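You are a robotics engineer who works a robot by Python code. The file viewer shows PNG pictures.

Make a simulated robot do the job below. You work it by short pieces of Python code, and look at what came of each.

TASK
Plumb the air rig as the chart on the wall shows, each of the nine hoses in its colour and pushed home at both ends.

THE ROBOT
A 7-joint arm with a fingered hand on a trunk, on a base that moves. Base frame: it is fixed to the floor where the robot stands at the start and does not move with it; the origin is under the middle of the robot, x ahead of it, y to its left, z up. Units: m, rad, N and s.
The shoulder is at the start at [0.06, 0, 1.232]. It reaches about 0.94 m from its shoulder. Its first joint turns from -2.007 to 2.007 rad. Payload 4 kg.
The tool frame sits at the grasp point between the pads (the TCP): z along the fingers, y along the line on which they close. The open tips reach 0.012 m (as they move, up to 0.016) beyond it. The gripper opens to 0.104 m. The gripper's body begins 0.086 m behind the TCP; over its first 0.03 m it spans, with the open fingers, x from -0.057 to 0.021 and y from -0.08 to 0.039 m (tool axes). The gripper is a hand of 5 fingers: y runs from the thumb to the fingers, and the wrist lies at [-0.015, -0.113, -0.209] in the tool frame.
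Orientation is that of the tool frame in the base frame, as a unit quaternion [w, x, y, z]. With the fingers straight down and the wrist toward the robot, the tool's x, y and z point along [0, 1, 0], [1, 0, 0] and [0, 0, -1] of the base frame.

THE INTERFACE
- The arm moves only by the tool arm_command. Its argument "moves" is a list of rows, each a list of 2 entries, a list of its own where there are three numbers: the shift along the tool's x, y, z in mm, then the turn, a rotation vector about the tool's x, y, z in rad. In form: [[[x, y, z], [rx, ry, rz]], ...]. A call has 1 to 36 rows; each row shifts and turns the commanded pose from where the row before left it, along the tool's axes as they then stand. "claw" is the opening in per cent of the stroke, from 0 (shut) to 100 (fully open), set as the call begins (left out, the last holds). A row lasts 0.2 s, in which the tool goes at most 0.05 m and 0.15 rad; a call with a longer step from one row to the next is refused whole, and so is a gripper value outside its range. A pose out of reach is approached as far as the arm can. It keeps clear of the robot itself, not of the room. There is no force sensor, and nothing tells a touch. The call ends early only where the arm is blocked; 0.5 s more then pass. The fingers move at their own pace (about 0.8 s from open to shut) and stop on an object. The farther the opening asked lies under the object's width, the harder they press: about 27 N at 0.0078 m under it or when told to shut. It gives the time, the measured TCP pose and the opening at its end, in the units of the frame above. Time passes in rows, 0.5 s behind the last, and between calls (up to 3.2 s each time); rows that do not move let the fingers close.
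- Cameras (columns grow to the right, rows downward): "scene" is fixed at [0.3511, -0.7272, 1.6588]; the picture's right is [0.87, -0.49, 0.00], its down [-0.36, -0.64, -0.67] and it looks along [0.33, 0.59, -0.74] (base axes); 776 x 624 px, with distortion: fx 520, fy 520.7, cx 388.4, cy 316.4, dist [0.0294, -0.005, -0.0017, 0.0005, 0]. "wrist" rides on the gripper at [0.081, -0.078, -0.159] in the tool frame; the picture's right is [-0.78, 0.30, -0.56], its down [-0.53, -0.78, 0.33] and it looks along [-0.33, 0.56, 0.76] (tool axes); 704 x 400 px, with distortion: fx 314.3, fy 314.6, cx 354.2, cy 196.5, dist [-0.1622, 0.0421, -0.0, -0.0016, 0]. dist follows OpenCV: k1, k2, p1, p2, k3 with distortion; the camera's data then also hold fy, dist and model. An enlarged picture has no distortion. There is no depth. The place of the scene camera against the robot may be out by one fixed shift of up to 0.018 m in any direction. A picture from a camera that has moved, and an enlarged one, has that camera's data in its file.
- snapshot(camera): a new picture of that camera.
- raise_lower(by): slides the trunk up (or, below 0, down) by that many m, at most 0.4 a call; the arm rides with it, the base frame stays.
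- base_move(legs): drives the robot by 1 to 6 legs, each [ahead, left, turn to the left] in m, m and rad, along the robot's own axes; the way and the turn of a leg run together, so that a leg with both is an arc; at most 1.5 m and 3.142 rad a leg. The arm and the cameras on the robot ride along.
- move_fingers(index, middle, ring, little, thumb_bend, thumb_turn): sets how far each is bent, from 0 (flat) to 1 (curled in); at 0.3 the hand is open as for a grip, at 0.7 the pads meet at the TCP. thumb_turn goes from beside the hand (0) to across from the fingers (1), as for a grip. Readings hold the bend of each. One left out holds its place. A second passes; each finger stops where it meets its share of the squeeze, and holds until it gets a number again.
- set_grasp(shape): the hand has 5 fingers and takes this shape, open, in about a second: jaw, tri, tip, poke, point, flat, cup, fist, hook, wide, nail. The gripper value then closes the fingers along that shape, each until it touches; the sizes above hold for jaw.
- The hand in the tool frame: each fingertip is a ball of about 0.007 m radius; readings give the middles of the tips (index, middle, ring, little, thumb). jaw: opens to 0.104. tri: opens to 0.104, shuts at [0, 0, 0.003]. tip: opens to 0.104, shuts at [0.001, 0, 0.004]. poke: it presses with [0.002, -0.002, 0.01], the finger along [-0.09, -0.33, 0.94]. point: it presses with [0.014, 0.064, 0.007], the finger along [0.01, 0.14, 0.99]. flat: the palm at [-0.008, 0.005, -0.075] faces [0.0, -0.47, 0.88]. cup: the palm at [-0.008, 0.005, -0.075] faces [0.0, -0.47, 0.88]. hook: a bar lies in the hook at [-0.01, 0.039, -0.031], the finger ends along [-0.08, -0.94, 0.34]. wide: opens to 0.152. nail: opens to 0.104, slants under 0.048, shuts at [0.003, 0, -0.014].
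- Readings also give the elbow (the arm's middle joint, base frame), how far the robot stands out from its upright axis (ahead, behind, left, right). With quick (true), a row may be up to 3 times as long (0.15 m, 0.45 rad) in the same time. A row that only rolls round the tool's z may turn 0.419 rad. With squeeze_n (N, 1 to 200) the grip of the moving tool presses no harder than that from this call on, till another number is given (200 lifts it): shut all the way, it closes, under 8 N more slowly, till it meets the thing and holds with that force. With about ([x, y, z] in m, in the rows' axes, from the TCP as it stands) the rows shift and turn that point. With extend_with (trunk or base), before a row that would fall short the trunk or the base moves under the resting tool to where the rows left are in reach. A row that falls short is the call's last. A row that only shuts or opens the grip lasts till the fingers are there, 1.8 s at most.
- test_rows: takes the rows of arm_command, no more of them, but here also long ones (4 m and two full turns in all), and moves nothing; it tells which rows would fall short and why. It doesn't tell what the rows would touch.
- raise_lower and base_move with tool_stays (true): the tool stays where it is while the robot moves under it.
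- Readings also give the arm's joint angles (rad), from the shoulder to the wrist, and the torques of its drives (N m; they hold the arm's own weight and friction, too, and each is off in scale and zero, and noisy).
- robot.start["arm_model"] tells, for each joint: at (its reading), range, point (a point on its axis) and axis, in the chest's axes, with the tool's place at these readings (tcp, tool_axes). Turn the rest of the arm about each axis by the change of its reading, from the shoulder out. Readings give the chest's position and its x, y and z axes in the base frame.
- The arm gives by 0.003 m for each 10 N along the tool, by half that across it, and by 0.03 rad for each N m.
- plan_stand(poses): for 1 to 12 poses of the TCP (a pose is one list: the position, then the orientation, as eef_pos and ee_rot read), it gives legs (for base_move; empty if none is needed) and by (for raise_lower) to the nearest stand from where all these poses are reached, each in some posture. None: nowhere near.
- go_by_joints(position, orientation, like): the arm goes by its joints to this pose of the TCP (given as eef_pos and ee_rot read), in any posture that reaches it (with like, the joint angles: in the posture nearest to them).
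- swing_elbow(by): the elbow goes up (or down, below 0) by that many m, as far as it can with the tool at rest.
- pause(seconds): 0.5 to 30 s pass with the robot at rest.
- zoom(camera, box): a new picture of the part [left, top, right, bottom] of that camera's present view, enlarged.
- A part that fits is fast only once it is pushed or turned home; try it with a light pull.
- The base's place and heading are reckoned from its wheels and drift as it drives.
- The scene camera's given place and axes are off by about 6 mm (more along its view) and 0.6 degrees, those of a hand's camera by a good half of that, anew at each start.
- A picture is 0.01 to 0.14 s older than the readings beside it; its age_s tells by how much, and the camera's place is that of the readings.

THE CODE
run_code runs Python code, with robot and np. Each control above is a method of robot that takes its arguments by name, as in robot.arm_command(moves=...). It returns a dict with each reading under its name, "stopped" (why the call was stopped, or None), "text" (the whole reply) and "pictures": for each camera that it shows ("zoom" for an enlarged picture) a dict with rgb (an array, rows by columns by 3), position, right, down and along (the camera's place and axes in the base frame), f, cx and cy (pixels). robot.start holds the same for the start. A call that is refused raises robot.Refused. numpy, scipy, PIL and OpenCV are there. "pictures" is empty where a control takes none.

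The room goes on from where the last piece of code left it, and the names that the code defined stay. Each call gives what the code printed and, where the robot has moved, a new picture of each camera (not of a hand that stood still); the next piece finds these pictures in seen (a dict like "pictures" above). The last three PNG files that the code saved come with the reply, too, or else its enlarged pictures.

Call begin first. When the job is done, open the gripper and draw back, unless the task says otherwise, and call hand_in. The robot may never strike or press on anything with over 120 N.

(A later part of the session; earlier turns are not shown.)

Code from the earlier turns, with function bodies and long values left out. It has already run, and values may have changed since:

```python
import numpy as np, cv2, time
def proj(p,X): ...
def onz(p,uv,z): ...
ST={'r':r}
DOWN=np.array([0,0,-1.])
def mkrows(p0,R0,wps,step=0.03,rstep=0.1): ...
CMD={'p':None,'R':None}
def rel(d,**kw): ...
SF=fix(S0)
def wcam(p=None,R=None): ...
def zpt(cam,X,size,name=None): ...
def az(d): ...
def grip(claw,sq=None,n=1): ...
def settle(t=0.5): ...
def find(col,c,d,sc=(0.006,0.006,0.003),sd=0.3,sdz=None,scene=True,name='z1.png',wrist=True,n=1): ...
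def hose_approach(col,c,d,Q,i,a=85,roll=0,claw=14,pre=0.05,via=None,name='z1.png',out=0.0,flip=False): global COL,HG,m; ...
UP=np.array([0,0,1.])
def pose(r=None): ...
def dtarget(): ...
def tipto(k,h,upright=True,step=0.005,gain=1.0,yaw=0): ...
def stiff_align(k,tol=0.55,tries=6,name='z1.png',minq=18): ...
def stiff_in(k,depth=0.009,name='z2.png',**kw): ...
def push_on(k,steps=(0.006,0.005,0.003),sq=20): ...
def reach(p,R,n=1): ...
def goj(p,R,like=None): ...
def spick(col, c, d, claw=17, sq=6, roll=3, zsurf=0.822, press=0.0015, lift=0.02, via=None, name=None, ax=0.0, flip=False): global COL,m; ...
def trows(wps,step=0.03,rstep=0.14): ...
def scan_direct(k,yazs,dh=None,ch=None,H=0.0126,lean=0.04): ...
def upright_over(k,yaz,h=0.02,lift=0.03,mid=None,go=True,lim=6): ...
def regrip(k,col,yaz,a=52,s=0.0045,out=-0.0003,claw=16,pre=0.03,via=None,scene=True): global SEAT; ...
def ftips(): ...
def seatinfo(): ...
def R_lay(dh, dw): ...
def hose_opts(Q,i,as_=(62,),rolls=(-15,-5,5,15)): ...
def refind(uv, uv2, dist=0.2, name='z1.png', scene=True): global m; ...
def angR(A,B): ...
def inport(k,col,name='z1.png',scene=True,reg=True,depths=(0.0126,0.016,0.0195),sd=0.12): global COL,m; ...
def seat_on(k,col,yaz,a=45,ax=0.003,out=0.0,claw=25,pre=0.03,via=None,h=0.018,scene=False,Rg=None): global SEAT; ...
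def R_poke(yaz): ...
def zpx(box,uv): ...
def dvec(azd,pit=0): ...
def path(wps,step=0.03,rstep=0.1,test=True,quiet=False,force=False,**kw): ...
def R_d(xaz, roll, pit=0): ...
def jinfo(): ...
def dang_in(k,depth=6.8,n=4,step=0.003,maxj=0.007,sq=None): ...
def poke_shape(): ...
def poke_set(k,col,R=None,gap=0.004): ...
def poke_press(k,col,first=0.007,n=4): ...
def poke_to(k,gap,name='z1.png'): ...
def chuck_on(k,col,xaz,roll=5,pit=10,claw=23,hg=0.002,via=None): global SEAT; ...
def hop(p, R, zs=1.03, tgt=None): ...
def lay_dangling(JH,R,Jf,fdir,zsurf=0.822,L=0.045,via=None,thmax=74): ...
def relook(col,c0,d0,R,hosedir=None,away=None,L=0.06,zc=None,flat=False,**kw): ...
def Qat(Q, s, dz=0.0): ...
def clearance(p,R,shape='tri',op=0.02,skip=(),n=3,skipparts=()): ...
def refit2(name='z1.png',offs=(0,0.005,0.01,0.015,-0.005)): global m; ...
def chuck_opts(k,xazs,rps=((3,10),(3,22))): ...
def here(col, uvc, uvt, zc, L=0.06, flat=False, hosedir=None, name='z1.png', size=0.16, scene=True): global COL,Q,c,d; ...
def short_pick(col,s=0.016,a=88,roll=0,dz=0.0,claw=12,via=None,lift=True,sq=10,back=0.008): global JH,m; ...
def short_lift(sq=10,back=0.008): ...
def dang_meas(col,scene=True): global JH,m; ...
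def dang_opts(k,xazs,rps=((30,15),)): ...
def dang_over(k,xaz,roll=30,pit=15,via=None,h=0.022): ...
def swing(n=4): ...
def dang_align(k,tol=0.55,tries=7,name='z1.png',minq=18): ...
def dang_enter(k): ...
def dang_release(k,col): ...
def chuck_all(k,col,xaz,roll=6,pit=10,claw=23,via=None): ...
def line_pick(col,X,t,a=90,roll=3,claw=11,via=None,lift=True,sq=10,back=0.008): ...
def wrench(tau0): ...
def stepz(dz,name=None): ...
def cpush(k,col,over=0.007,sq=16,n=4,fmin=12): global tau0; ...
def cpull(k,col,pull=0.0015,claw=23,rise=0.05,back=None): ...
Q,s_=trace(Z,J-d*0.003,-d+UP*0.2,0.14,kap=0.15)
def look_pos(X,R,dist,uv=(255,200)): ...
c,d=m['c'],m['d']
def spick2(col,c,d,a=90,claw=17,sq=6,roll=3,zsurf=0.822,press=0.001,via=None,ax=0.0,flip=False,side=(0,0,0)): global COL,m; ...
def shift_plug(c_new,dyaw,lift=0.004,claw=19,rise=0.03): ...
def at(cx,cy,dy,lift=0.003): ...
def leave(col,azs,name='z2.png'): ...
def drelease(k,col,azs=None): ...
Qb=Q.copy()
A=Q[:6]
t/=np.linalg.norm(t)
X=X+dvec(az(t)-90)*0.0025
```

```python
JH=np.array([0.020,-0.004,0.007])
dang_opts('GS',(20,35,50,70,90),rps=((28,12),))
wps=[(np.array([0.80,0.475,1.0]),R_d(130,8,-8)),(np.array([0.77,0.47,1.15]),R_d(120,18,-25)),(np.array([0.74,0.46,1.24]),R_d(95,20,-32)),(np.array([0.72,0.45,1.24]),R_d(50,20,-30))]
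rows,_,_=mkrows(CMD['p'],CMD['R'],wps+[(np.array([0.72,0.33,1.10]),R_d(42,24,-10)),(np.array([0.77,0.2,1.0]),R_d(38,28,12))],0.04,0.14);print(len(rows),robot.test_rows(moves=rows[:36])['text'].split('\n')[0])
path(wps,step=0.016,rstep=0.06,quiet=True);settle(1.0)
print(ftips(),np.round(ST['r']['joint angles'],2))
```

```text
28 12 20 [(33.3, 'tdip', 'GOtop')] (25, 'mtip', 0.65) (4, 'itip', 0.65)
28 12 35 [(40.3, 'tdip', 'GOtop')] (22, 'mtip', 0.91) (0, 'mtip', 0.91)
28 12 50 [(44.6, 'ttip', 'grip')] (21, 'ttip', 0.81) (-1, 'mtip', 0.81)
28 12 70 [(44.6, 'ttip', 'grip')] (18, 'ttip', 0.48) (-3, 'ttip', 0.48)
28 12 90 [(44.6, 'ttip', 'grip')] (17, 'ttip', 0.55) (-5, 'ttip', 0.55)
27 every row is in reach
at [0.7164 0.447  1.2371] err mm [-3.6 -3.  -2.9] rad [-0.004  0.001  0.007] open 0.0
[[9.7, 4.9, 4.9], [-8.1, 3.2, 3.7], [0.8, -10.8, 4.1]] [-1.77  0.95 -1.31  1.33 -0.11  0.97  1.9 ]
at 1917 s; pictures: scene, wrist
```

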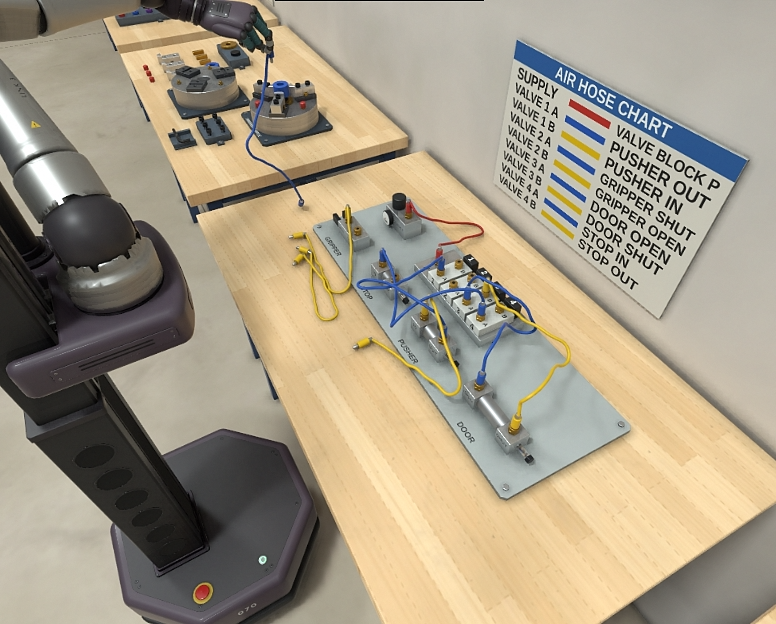

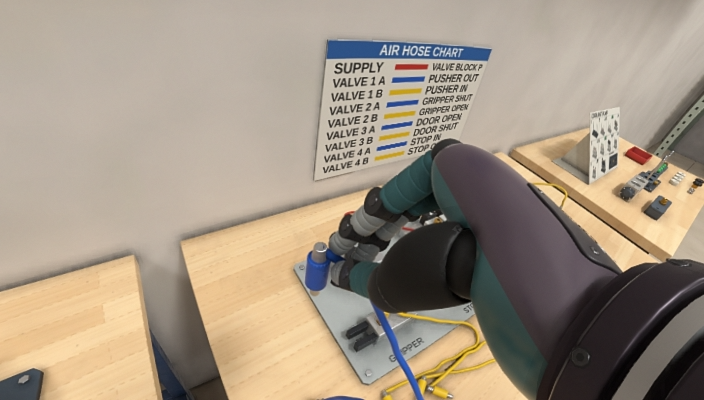

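```python
path([(np.array([0.71,0.35,1.11]),R_d(35,24,-10)),(np.array([0.765,0.21,1.0]),R_d(27,28,12))],step=0.015,rstep=0.06,quiet=True);settle(1.0)
print(ftips(),np.round(ST['r']['joint angles'],2))
zpt('scene',np.array([0.68,0.28,0.88]),0.4,'z2.png')
```

```text
at [0.7614 0.2072 0.9978] err mm [-3.6 -2.8 -2.2] rad [-0.002 -0.003 -0.001] open 0.0
[[9.7, 4.9, 4.9], [-8.1, 3.2, 3.7], [0.8, -10.8, 4.1]] [-1.3   1.31 -1.03  1.35 -0.11  1.17  1.67]
at 1924 s; pictures: scene, wrist, z2.png
```

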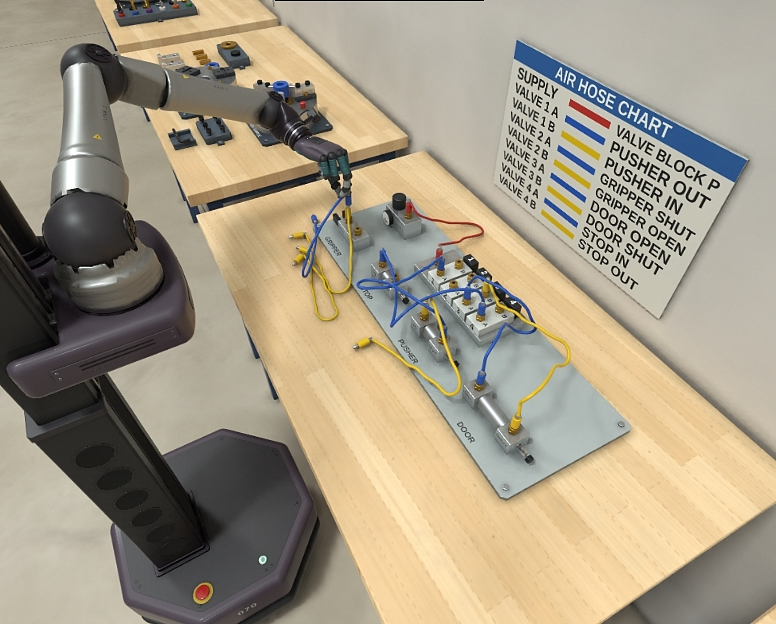

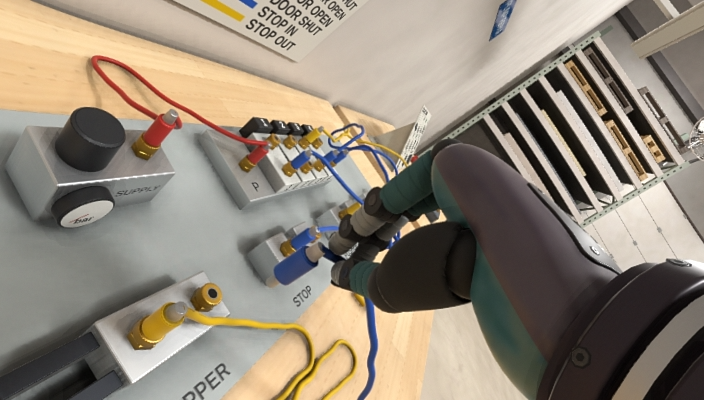

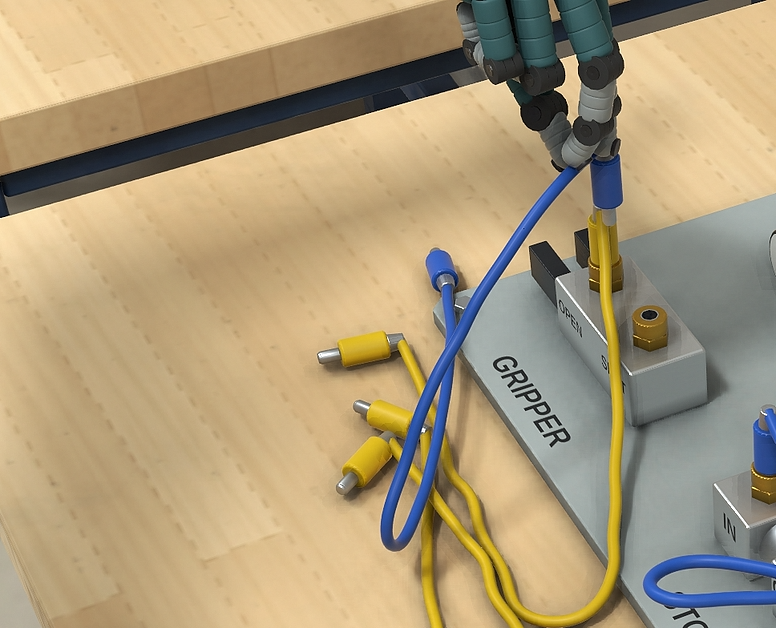

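```python
COL='b'
dang_over('GS',29,28,12)
ok=dang_align('GS');print(ok)
```

```text
clear [(76.5, 'ttip', 'GOtop', 1.0), (57.9, 'tdip', 'GOtop', 1.0)]
at [0.7746 0.1966 0.9599] err mm [-3.9 -2.9 -2.1] rad [-0.003 -0.003  0.001] open 0.0
  t=1932.4 inl [92, 109] reg 4.9 [ 0.4 -0.1  0.4] hand [ 23. -12.  26.] TIP [-3.5 -2.5 20.7] tilt [0.1 0.2] open 0.0
   junction in hand [18.6 -2.1  7.8] [[9.7, 4.9, 4.9], [-8.1, 3.2, 3.7], [1.0, -9.1, 4.1]]
  t=1939.7 inl [63, 118] reg 4.5 [-0.2 -0.1  0.3] hand [ 23.4 -12.6  24.8] TIP [ 0.6 -0.4  4.5] tilt [0.1 0.7] open 0.0
at [0.778  0.2007 0.9417] err mm [-3.6 -1.6 -1.1] rad [-0.003 -0.003  0.001] open 0.0
  t=1944.4 inl [67, 93] reg 4.3 [-0.   0.3 -0.8] hand [ 23.7 -12.8  23.8] TIP [0.2 0.3 2. ] tilt [ 0.2 -0.1] open 0.0
True
at 1944 s; pictures: scene, wrist, z1.png
```

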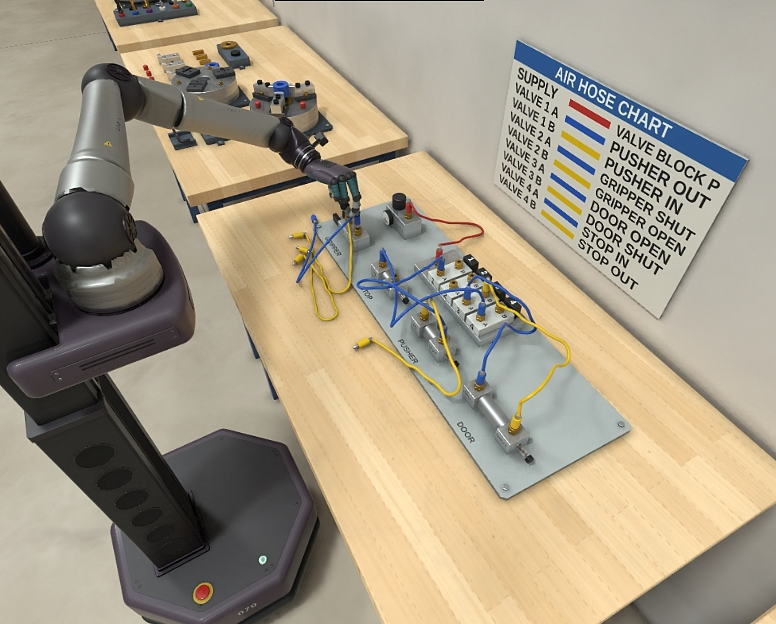

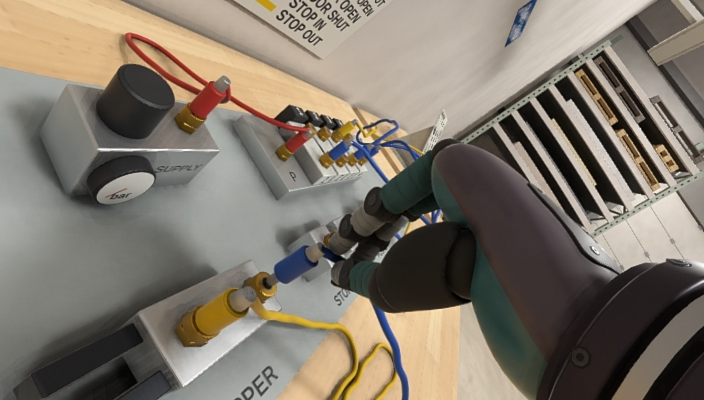

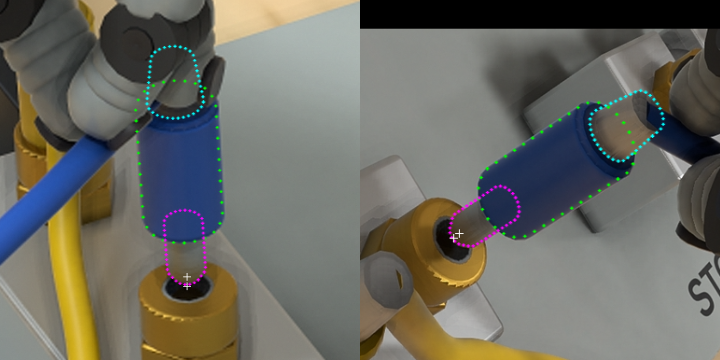

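```python
ok=dang_enter('GS');print(ok)
if ok:
    xa=drelease('GS','b');chuck_opts('GS',(30,45,60,75),rps=((6,10),))
```

```text
at [0.7801 0.1986 0.9357] err mm [-1.5 -3.7 -0.7] rad [-0.003 -0.003  0.001] open 0.0
  t=1946.2 inl [64, 101] reg 4.5 [-0.8 -0.5  1.2] hand [ 23.5 -12.6  22.3] TIP [ 0.1 -0.2 -2.7] tilt [-0.9  1.1] open 0.0
   junction in hand [19.3 -2.3  4.3] [[9.7, 4.9, 4.9], [-8.1, 3.2, 3.7], [1.0, -10.3, 4.7]]
  t=1947.5 inl [62, 101] reg 4.0 [-0.1 -0.1  0.2] hand [ 22.9 -11.1  22.2] TIP [ 0.1 -0.2 -3.6] tilt [-0.  -1.2] open 0.0
   junction in hand [18.8 -1.6  3.7] [[9.7, 4.9, 4.9], [-7.7, 2.0, 3.6], [1.0, -10.3, 4.7]]
  t=1948.7 inl [50, 83] reg 3.7 [-0.5 -0.1  0.1] hand [ 22.2 -10.1  22.2] TIP [ 0.   0.1 -5.5] tilt [0.5 0.3] open 0.0
   junction in hand [17.6 -0.2  4. ] [[9.7, 4.9, 4.9], [-7.7, 2.0, 3.6], [1.0, -10.3, 4.7]]
  t=1950.0 inl [47, 91] reg 3.3 [ 1.7 -0.1  0.6] hand [ 22.4 -10.8  19.2] TIP [ 0.2  0.1 -6.9] tilt [-1. -1.] open 0.0
   junction in hand [18.6 -1.   0.7] [[9.7, 4.9, 4.9], [-7.7, 2.0, 3.6], [1.2, -10.8, 5.4]]
True
at [0.7768 0.2093 0.9746] err mm [-3.3 -2.1 -1.3] rad [-0.003 -0.003  0.001] open 0.017
  t=1954.0 inl [74, 78] reg 3.4 [-0.7 -0.  -0. ] hand [ 29.6 -24.2  65.3] H 18.5 tilt [-0.5 -0.6] open 0.017
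  hose leaves toward az -164 pitch -44 score 0.98 -> xaz 33
30 6 10 [(14.4, 'tdip', 'GOtop')] [(14.8, 'tdip', 'GOplug')] (2, 'mtip', 0.92)
45 6 10 [(21.1, 'tdip', 'GOplug')] [(18.9, 'ttip', 'grip')] (2, 'mtip', 0.87)
60 6 10 [(25.3, 'ttip', 'grip')] [(18.9, 'ttip', 'grip')] (4, 'mtip', 0.85)
75 6 10 [(25.5, 'ttip', 'grip')] [(18.9, 'ttip', 'grip')] (6, 'mtip', 0.85)
at 1954 s; pictures: scene, wrist, z3.png, z1.png, z2.png
```

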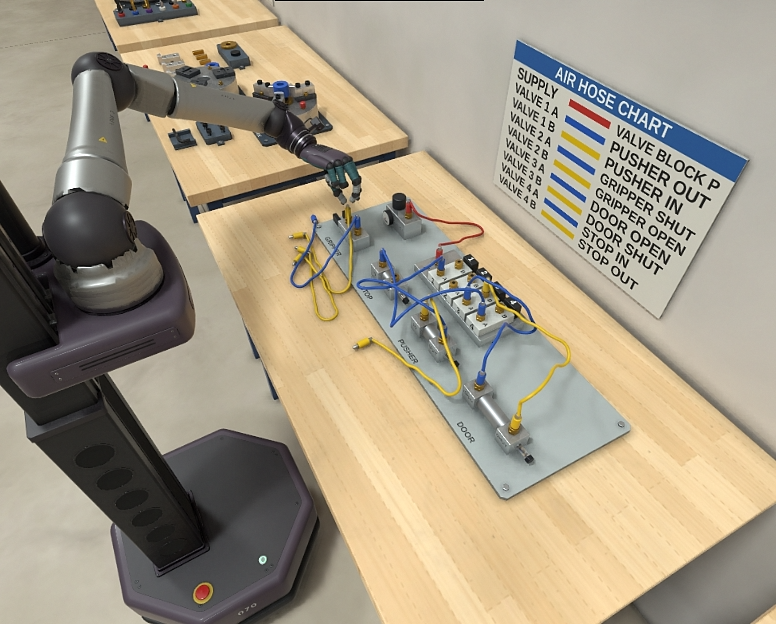

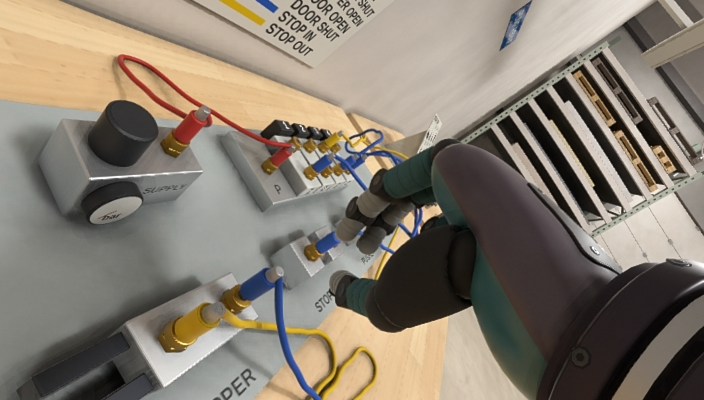

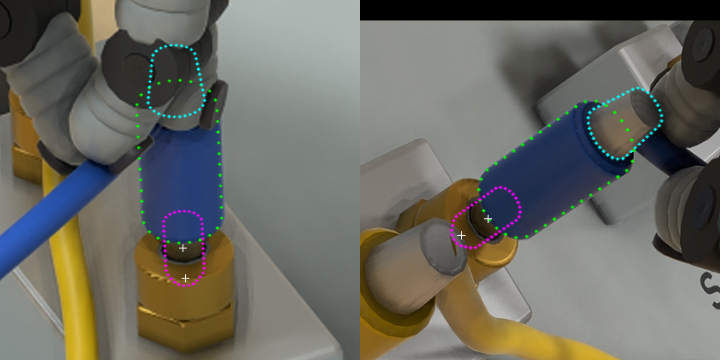

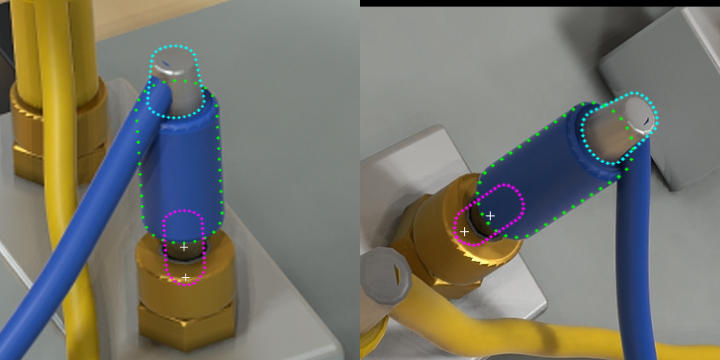

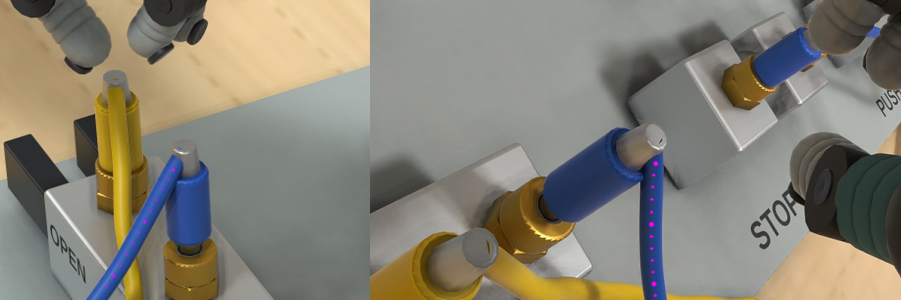

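```python
ok=chuck_all('GS','b',36,6,10)
```

```text
clear [(16.9, 'tdip', 'GOtop')] [(16.6, 'tdip', 'GOplug')]
at [0.7949 0.2097 0.9353] err mm [-1.8 -3.1 -2.2] rad [-0.008 -0.006  0.004] open 0.023
  t=1956.7 inl [53, 73] reg 3.3 [ 0.1  0.8 -0.9] hand [ 4.2 -3.5 33.5] H 17.8 tilt [-0.7 -1.3] open 0.023
   e [ -2.1   1.  -28.8]
   e(kin) [-1.3 -0.9  0.7]
at [0.7911 0.2097 0.9065] err mm [-2.2 -3.3 -3. ] rad [-0.008 -0.006  0.001] open 0.023
   e(kin) [ 2.6  0.4 -0.6]
  t=1960.2 inl [56, 97] reg 3.3 [ 0.3 -0.5  0.7] hand [1.5 3.3 5.7] H 18.2 tilt [-0.4 -0.7] open 0.023
   e [ 1.8 -0.5 -0.3]
at [0.7923 0.2096 0.9074] err mm [-2.9 -2.9 -1.8] rad [-0.008 -0.006  0.001] open 0.023
  t=1961.3 inl [66, 100] reg 3.3 [-0.5  0.4 -0.5] hand [1.1 1.4 5.7] H 18.4 tilt [-0.6 -0.5] open 0.023
   e [ 0.4  0.9 -0.4]
   [[8.9, 10.1, 4.5], [-8.9, 8.4, 2.7], [-0.2, -12.1, 2.3]] 0.0071
at [0.794  0.2093 0.8994] err mm [-1.2 -3.2  3. ] rad [-0.01  -0.011  0.005] open 0.0057
  t=1964.5 inl [45, 69] reg 2.8 [ 0.5  0.6 -0.7] hand [1.  0.9 3.3] H 12.3 tilt [-2.7 -1.2] open 0.0057
    give [-1.2 -3.3  3. ] F [  0.7  -1.1 -10. ] [[8.6, 9.6, 4.8], [-8.9, 8.4, 2.7], [-0.9, -10.4, 2.1]]
at [0.7934 0.2105 0.8987] err mm [-0.6 -1.5  4.8] rad [-0.01  -0.011  0.005] open 0.0057
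  t=1965.6 inl [50, 71] reg 2.7 [ 0.1 -0.2  0.3] hand [0.5 1.7 4.6] H 12.7 tilt [-0.9  0.3] open 0.0057
    give [-0.8 -1.6  4.7] F [ -0.5  -1.8 -13.5] [[8.6, 9.6, 4.8], [-8.9, 8.4, 2.7], [-0.9, -10.4, 2.1]]
pushed True
   pull: hand rose 1.4 mm, give -0.1 F [-2.5 -0.6 -2.5]
  t=1966.8 inl [44, 66] reg 2.7 [-1.1  0.9 -1.1] hand [0.9 1.3 4.4] H 11.8 tilt [-0.5 -1.1] open 0.0061
at [0.794  0.2096 0.8984] err mm [ 0.  -2.4  7.8] rad [-0.006 -0.012 -0.   ] open 0.0064
at [0.7926 0.2099 0.9002] err mm [-1.4 -2.1  4.6] rad [-0.003 -0.009 -0.003] open 0.0067
at [0.7909 0.2094 0.9428] err mm [-3.1 -2.6 -2.8] rad [-0.002 -0.005 -0.003] open 0.0242
  t=1972.0 inl [78, 44] reg 3.2 [ 0.9 -0.2  0.2] hand [ 7.8 -1.8 47. ] H 13.0 tilt [0.5 0.8] open 0.0242
{'DO': 'b', 'DS': 'y', 'PI': 'y', 'PO': 'b', '4A': 'b', '3B': 'y', '3A': 'b', 'P': 'r', 'SUP': 'r', 'SI': 'b', '1A': 'b', 'GO': 'y', 'GS': 'b'}
at 1972 s; pictures: scene, wrist, z2.png, z1.png, z3.png
```

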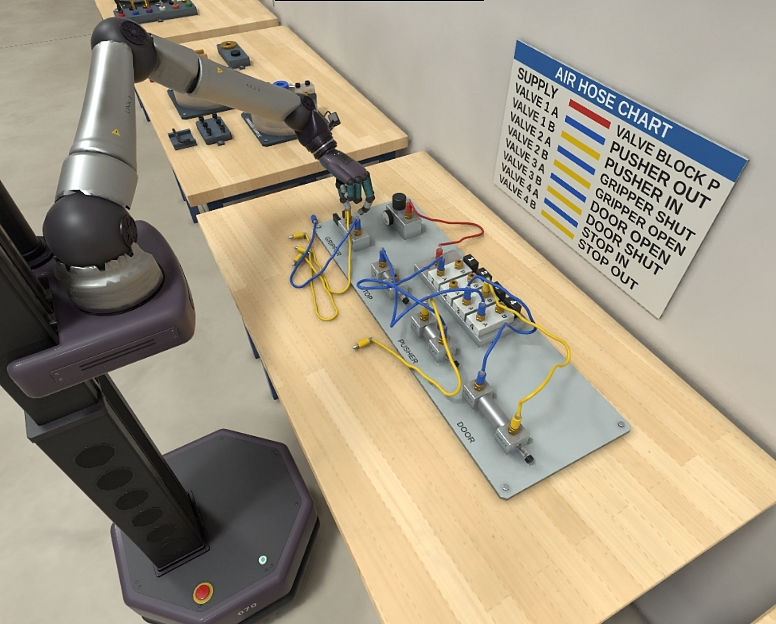

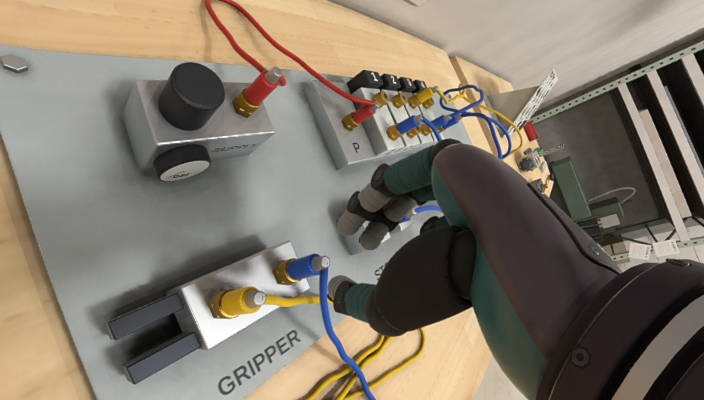

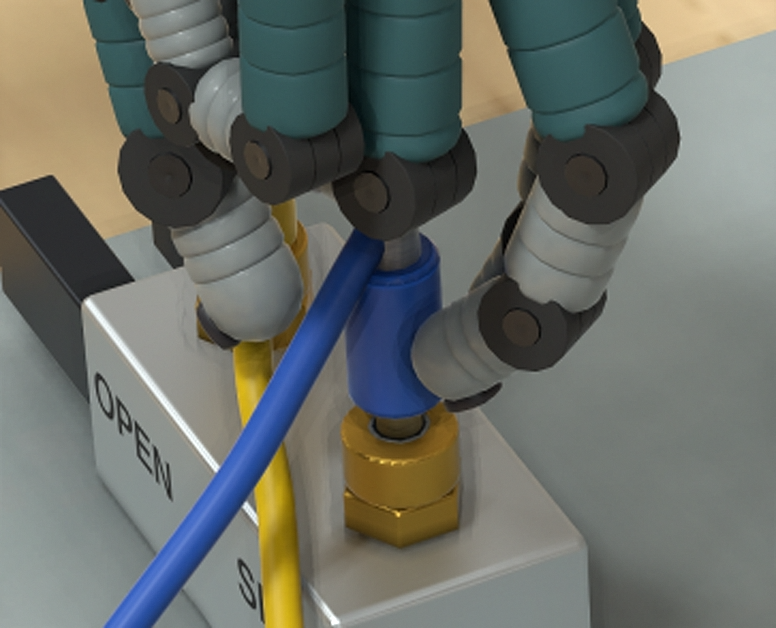

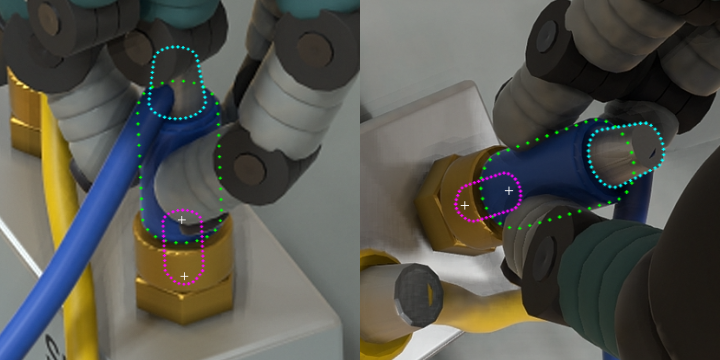

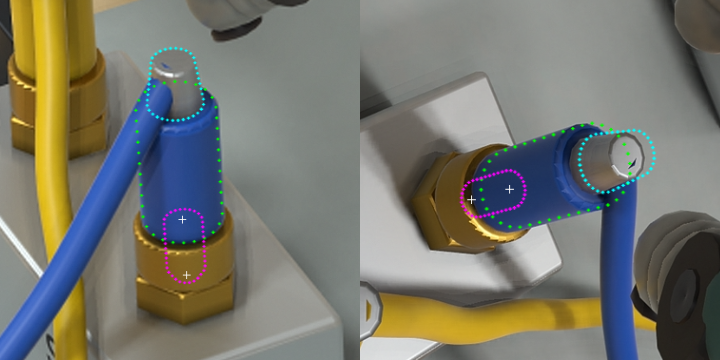

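```python
path([(CMD['p']+UP*0.05,None)],quiet=True,claw=16)
c0=onz(SF,(314,217),0.83);print(c0)
R1=R_d(60,0,0);p=look_pos(c0+[-0.01,-0.02,0],R1,0.24);print(p)
path([(np.array([0.70,0.30,0.99]),R1),(p,R1)],quiet=True,rstep=0.14,step=0.04);settle()
zpt('scene',c0,0.16,'z1.png');zpt('wrist',c0,0.16,'z2.png')
print(np.round(ST['r']['joint angles'],2))
```

```text
at [0.7888 0.2105 0.9935] err mm [-5.2 -1.5 -2.1] rad [-0.002 -0.005 -0.003] open 0.0151
[0.745 0.373 0.83 ]
[0.6806 0.3143 0.8889]
[-1.41  1.1  -0.76  1.75  0.03  0.4   1.51]
at 1976 s; pictures: scene, wrist, z1.png, z2.png
```

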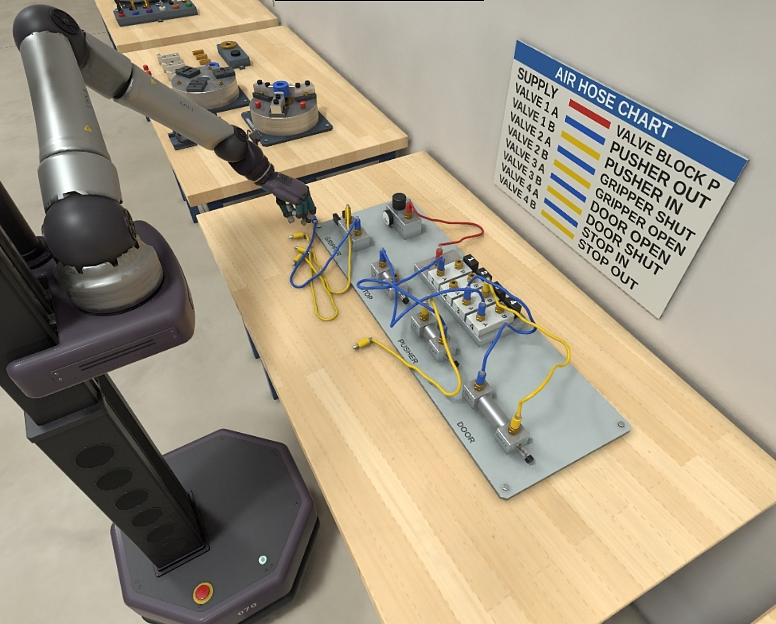

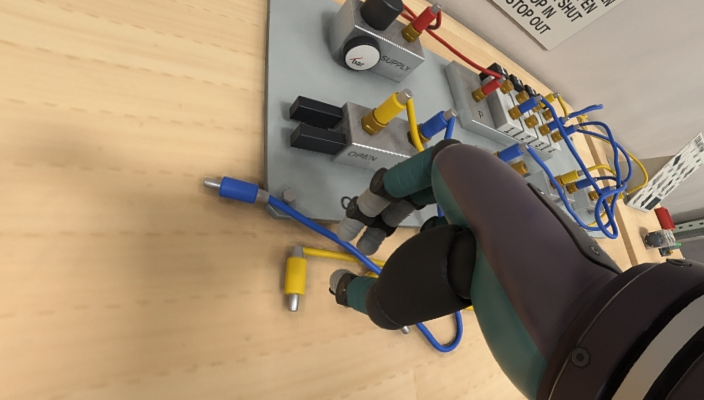

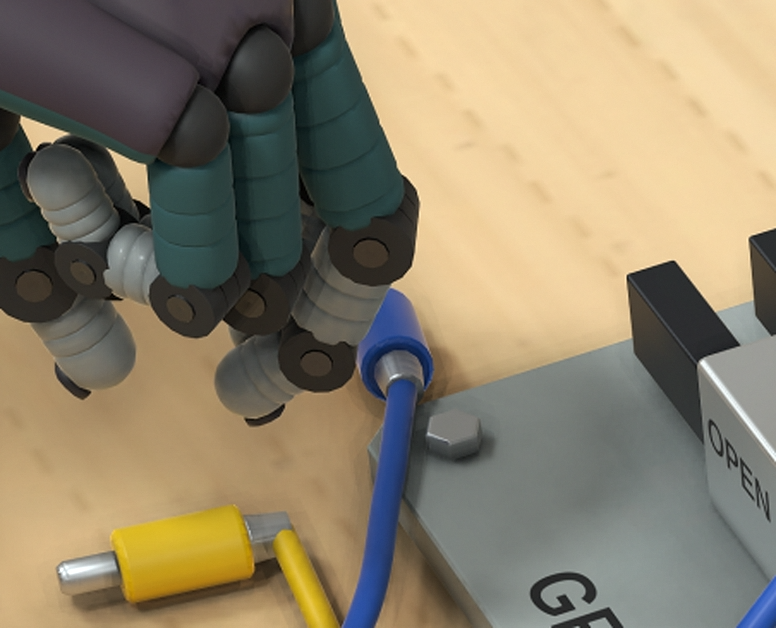

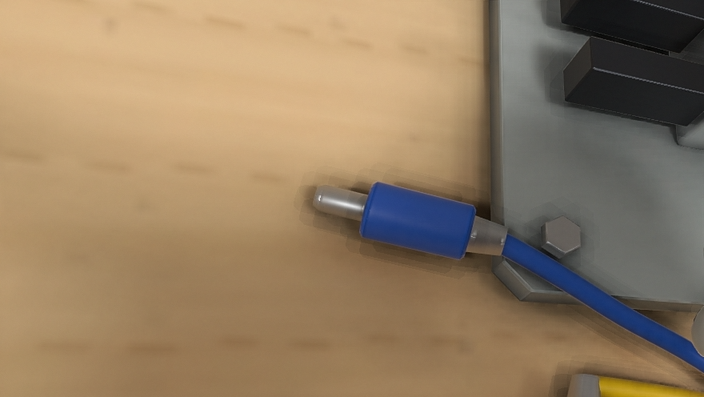

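```python
w0=seen['wrist'];c0=onz(w0,(239,190),0.831);t0=onz(w0,(204,181),0.827);bolt0=onz(w0,(289,195),0.834);print(c0,t0,bolt0)
path([(CMD['p']+[-0.012,0.025,0.012],None)],quiet=True);settle()
w=wcam()
here('b',proj(w,c0),proj(w,t0),zc=0.831,flat=False,L=0.07,hosedir=dvec(240,8),name='z1.png',size=0.12)
print(np.round(Q[:14],4))
```

```text
[0.7385 0.3633 0.831 ] [0.7447 0.3875 0.827 ] [0.7366 0.3252 0.834 ]
c [0.741  0.3641 0.8296] az 76 pitch -10 inl [81, 101] hose az 61 z [11.7 11.6 11.3 11.1 11.  11.1 11.7 12.7 13.9 15.1] score [0.9 1.  1.  1.  0.9 0.9 0.3 0.2 0.2 0.2]
[[0.7335 0.3403 0.8337]
 [0.7316 0.3368 0.8337]
 [0.7297 0.3333 0.8336]
 [0.7278 0.3298 0.8335]
 [0.7259 0.3263 0.8333]
 [0.7239 0.3228 0.8332]
 [0.722  0.3194 0.8331]
 [0.7199 0.3159 0.833 ]
 [0.7179 0.3125 0.833 ]
 [0.7159 0.3091 0.833 ]
 [0.714  0.3057 0.8331]
 [0.7122 0.3023 0.8333]
 [0.7104 0.2989 0.8337]
 [0.7085 0.2953 0.8342]]
at 1977 s; pictures: scene, wrist, z1.png
```

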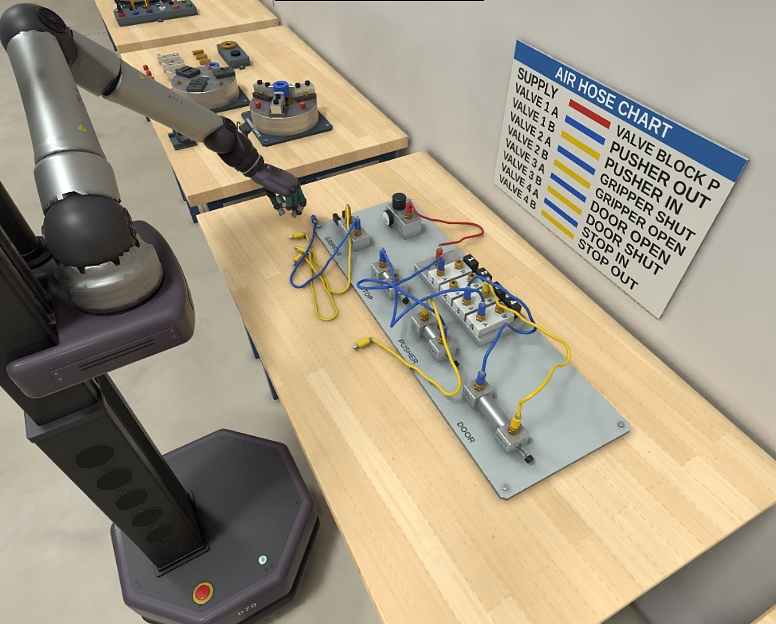

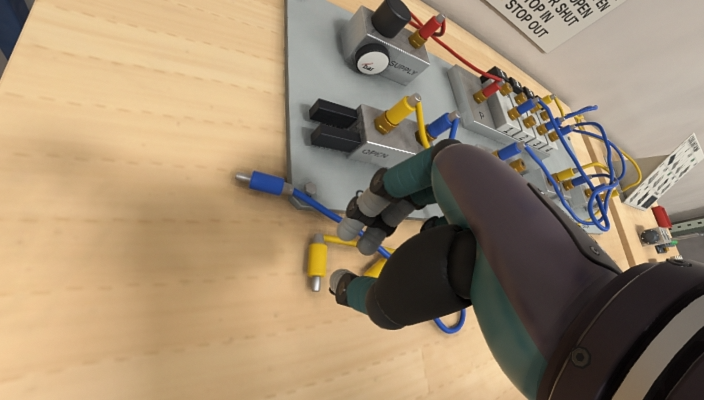

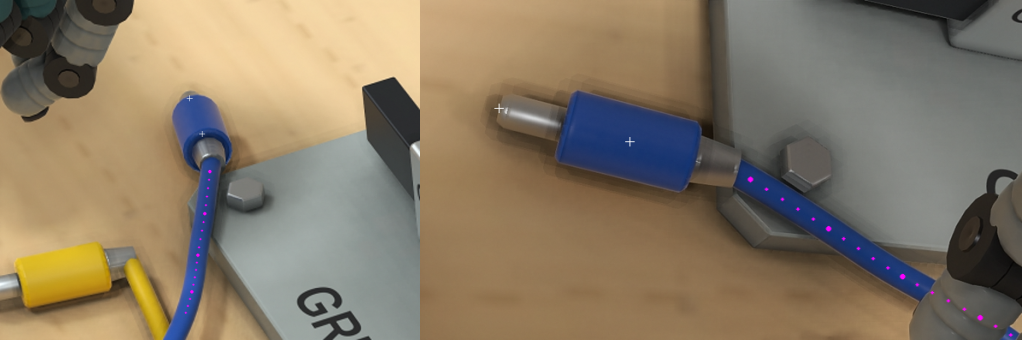

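```python
Q2=Q.copy();Q2[:,2]=0.8338
hose_approach('b',c,d,Q2,10,a=90,roll=-14,claw=11,pre=0.04)
print(pose()[0]-CMD['p']);zpt('scene',Q2[10],0.12,'z2.png')
```

```text
clear [(38.3, 'itip', 'panel', 1.0), (14.9, 'itip', 'panel', 1.0), (-0.6, 'itip', 'panel', 1.0)]
  t=1978.6 locate score 1.00 inl [113] shift [ 0.5  0.3 -1.4] hand [66.6 -3.1 20. ] a=82.4 dy=-0.26
  t=1980.1 locate score 1.00 inl [113] shift [-0.1  0.  -1. ] hand [63.6 -4.4  9.3] a=82.6 dy=-0.27
   e [-0.4 -0.2  2.7]
  t=1981.5 locate score 1.00 inl [116] shift [-0.9 -0.7 -1.7] hand [64.3 -4.8  7.8] a=82.7 dy=-0.27
   e [ 0.4 -0.5  1.3]
at [0.7127 0.3058 0.8392] err mm [-2.  -3.   3.4] rad [-0.002 -0.002  0.004] open 0.0092
[-0.0019 -0.003   0.0032]
at 1983 s; pictures: scene, wrist, z1.png, z2.png
```

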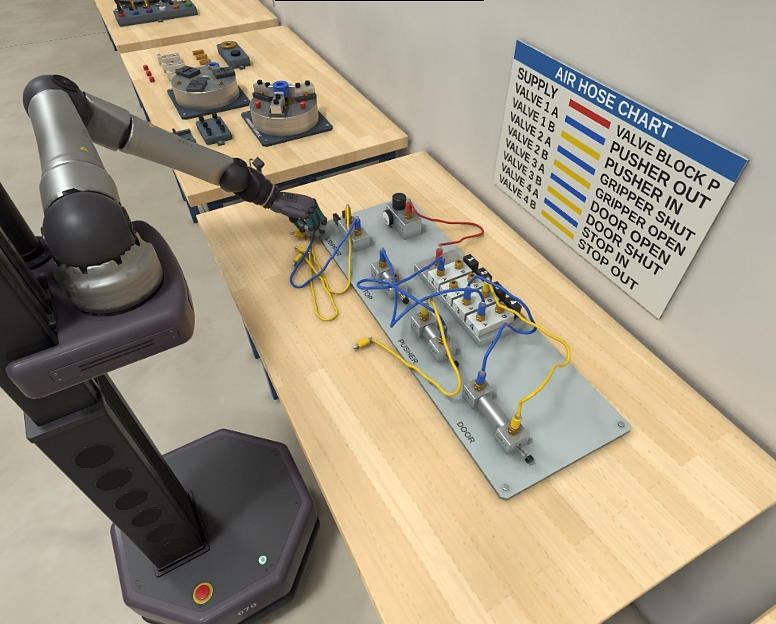

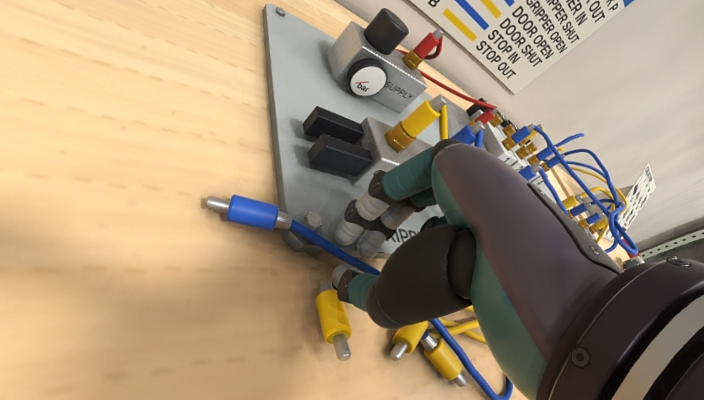

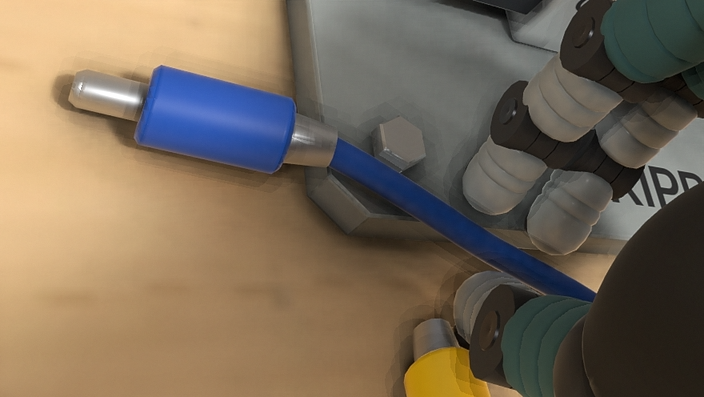

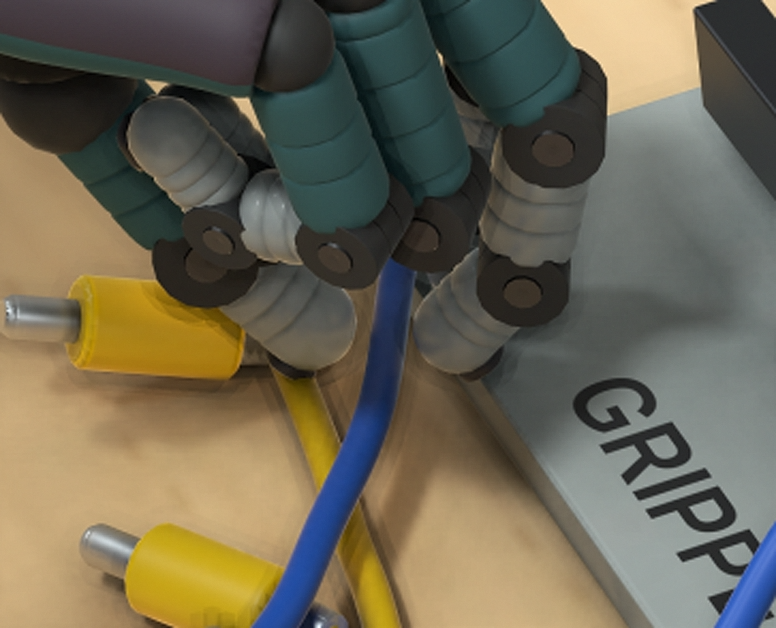

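```python
rel(UP*0.002,test=False,quiet=True)
grip(0,sq=10);print(ftips(),ST['r']['opening'])
R1=R_d(75,3,0)
path([(CMD['p']+UP*0.02,None,0.005),(CMD['p']+UP*0.07,None,0.01),(np.array([0.665,0.375,0.91]),R1,0.015)],test=False,quiet=True,rstep=0.07);settle(2.0);print(ftips())
pm,Rm=pose()
m=find('b',pm+Rm@np.array([0.040,-0.003,0.010])+DOWN*0.020,DOWN,sc=0.006,sd=0.06,scene=True,name='z1.png');JH=m['ch']-m['dh']*0.020;print('JH',np.round(JH*1000,1))
```

```text
[[9.3, 2.8, 4.0], [-9.1, 5.0, 5.2], [0.0, -12.4, 4.8]] 0.0
[[9.3, 2.8, 4.0], [-8.1, 5.1, 5.1], [0.9, -9.6, 5.1]]
  t=1990.5 score 1.06 inl [74, 53] c [0.6527 0.4157 0.8762] az 171 pitch -87 | hand [ 40.2 -22.4  30.9] a=-0.3 dy=-0.10
JH [ 40.4 -20.4  11.1]
at 1991 s; pictures: scene, wrist, z1.png
```

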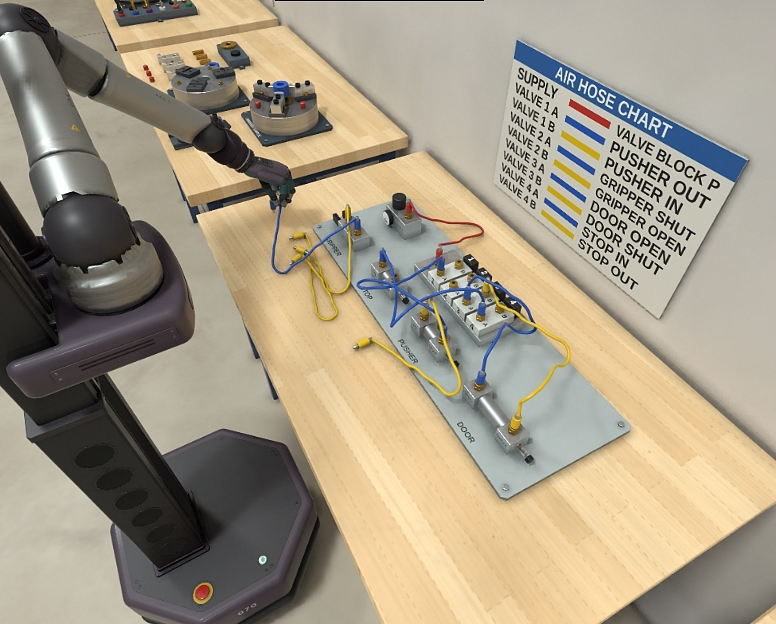

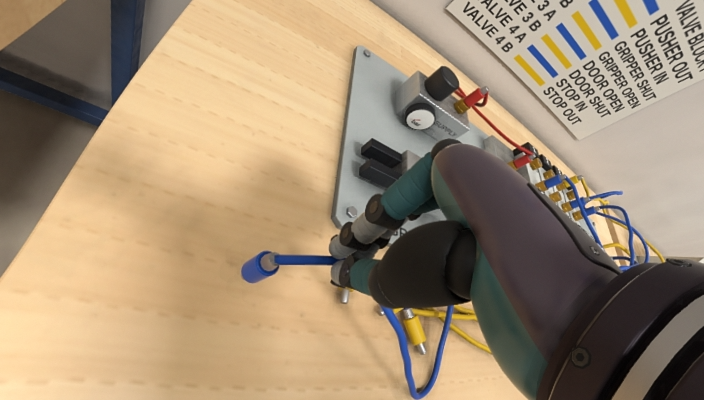

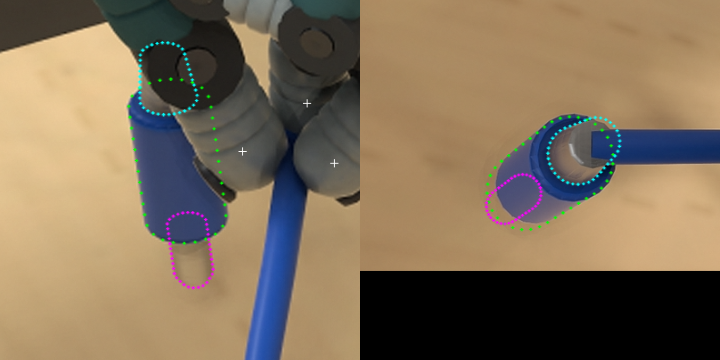

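```python
lay_dangling(JH,CMD['R'],np.array([0.655,0.415]),dvec(145),zsurf=0.822,thmax=76)
grip(15);rel(UP*0.035,step=0.008,test=False,quiet=True)
path([(np.array([0.61,0.385,0.90]),R_d(80,0,0))],quiet=True);settle()
```

```text
clear [(22.5, 'ttip', 'table', 1.0), (10.9, 'ttip', 'table', 1.0)]
at [0.6619 0.3701 0.8774] err mm [-4.2 -3.8 -2.7] rad [-0.003 -0.007  0.003] open 0.0165
at [0.6063 0.3822 0.8979] err mm [-3.7 -2.8 -2.1] rad [-0.005 -0.004  0.003] open 0.0165
at 2003 s; pictures: scene, wrist
```

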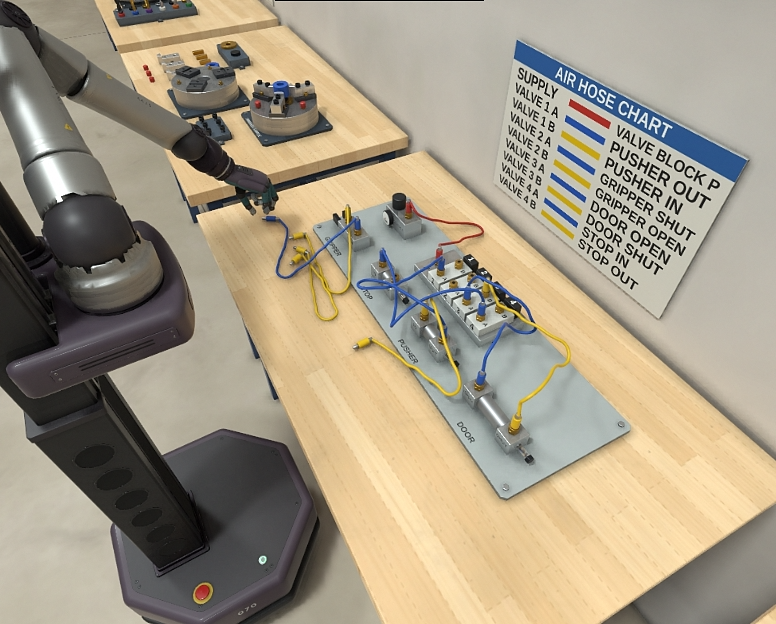

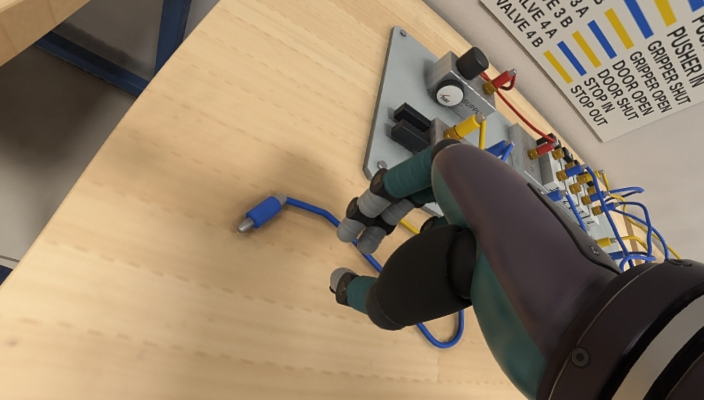

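```python
here('b',(264,211),(240,231),zc=0.8288,flat=True,L=0.06,hosedir=dvec(-80,0),name='z2.png')
print(np.round(Q[:10],4))
A=Q[:6];t=A[0]-A[-1];t[2]=0;t/=np.linalg.norm(t);X=Qat(Q,0.0165)[3].copy();X[2]=0.8294;print(X,az(t))
line_pick('b',X,t,a=90,roll=3,claw=11,lift=False)
```

```text
c [0.6437 0.4259 0.8282] az 147 pitch 0 inl [97, 104] hose az 96 z [5.5 5.1 4.9 4.6 3.9 3.  2.2 2.2] score [0.6 0.9 0.9 0.9 0.9 0.8 0.9 0.4]
[[0.6614 0.4104 0.8275]
 [0.6619 0.4072 0.8273]
 [0.6624 0.4037 0.8271]
 [0.6628 0.4    0.827 ]
 [0.6632 0.3961 0.8269]
 [0.6636 0.3922 0.8268]
 [0.664  0.3881 0.8266]
 [0.6644 0.3841 0.8263]
 [0.6648 0.3801 0.8259]
 [0.6652 0.376  0.8255]]
[0.663  0.3976 0.8294] 96.7986233122394
 clear [(39.3, 'itip', 'table', 1.0), (15.3, 'itip', 'table', 1.0), (-0.6, 'itip', 'table', 1.0)]
at [0.6614 0.3963 0.8448] err mm [-1.9 -1.6 -4.2] rad [-0.004 -0.003  0.004] open 0.0099
  t=2005.1 locate score 1.00 inl [107] shift [-1.5  0.  -0.7] hand [ 32.2 -13.7  17.2] a=88.4 dy=-0.77
at [0.6614 0.3963 0.8347] err mm [-2.4 -3.6 -2.5] rad [-0.004 -0.003  0.004] open 0.0099
  t=2006.5 locate score 1.00 inl [107] shift [-1.3 -0.6 -0.5] hand [ 31.6 -14.    7.1] a=88.3 dy=-0.77
   e [1.4 0.9 1.8]
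  t=2007.5 locate score 1.00 inl [112] shift [-0.5  0.9 -0.4] hand [ 30.6 -14.7   5.9] a=87.6 dy=-0.77
   e [0.4 0.3 0.6]
   give [-1.7 -2.1 -2.8] z 0.8319999999999997
at 2008 s; pictures: scene, wrist, z2.png, z1.png
```

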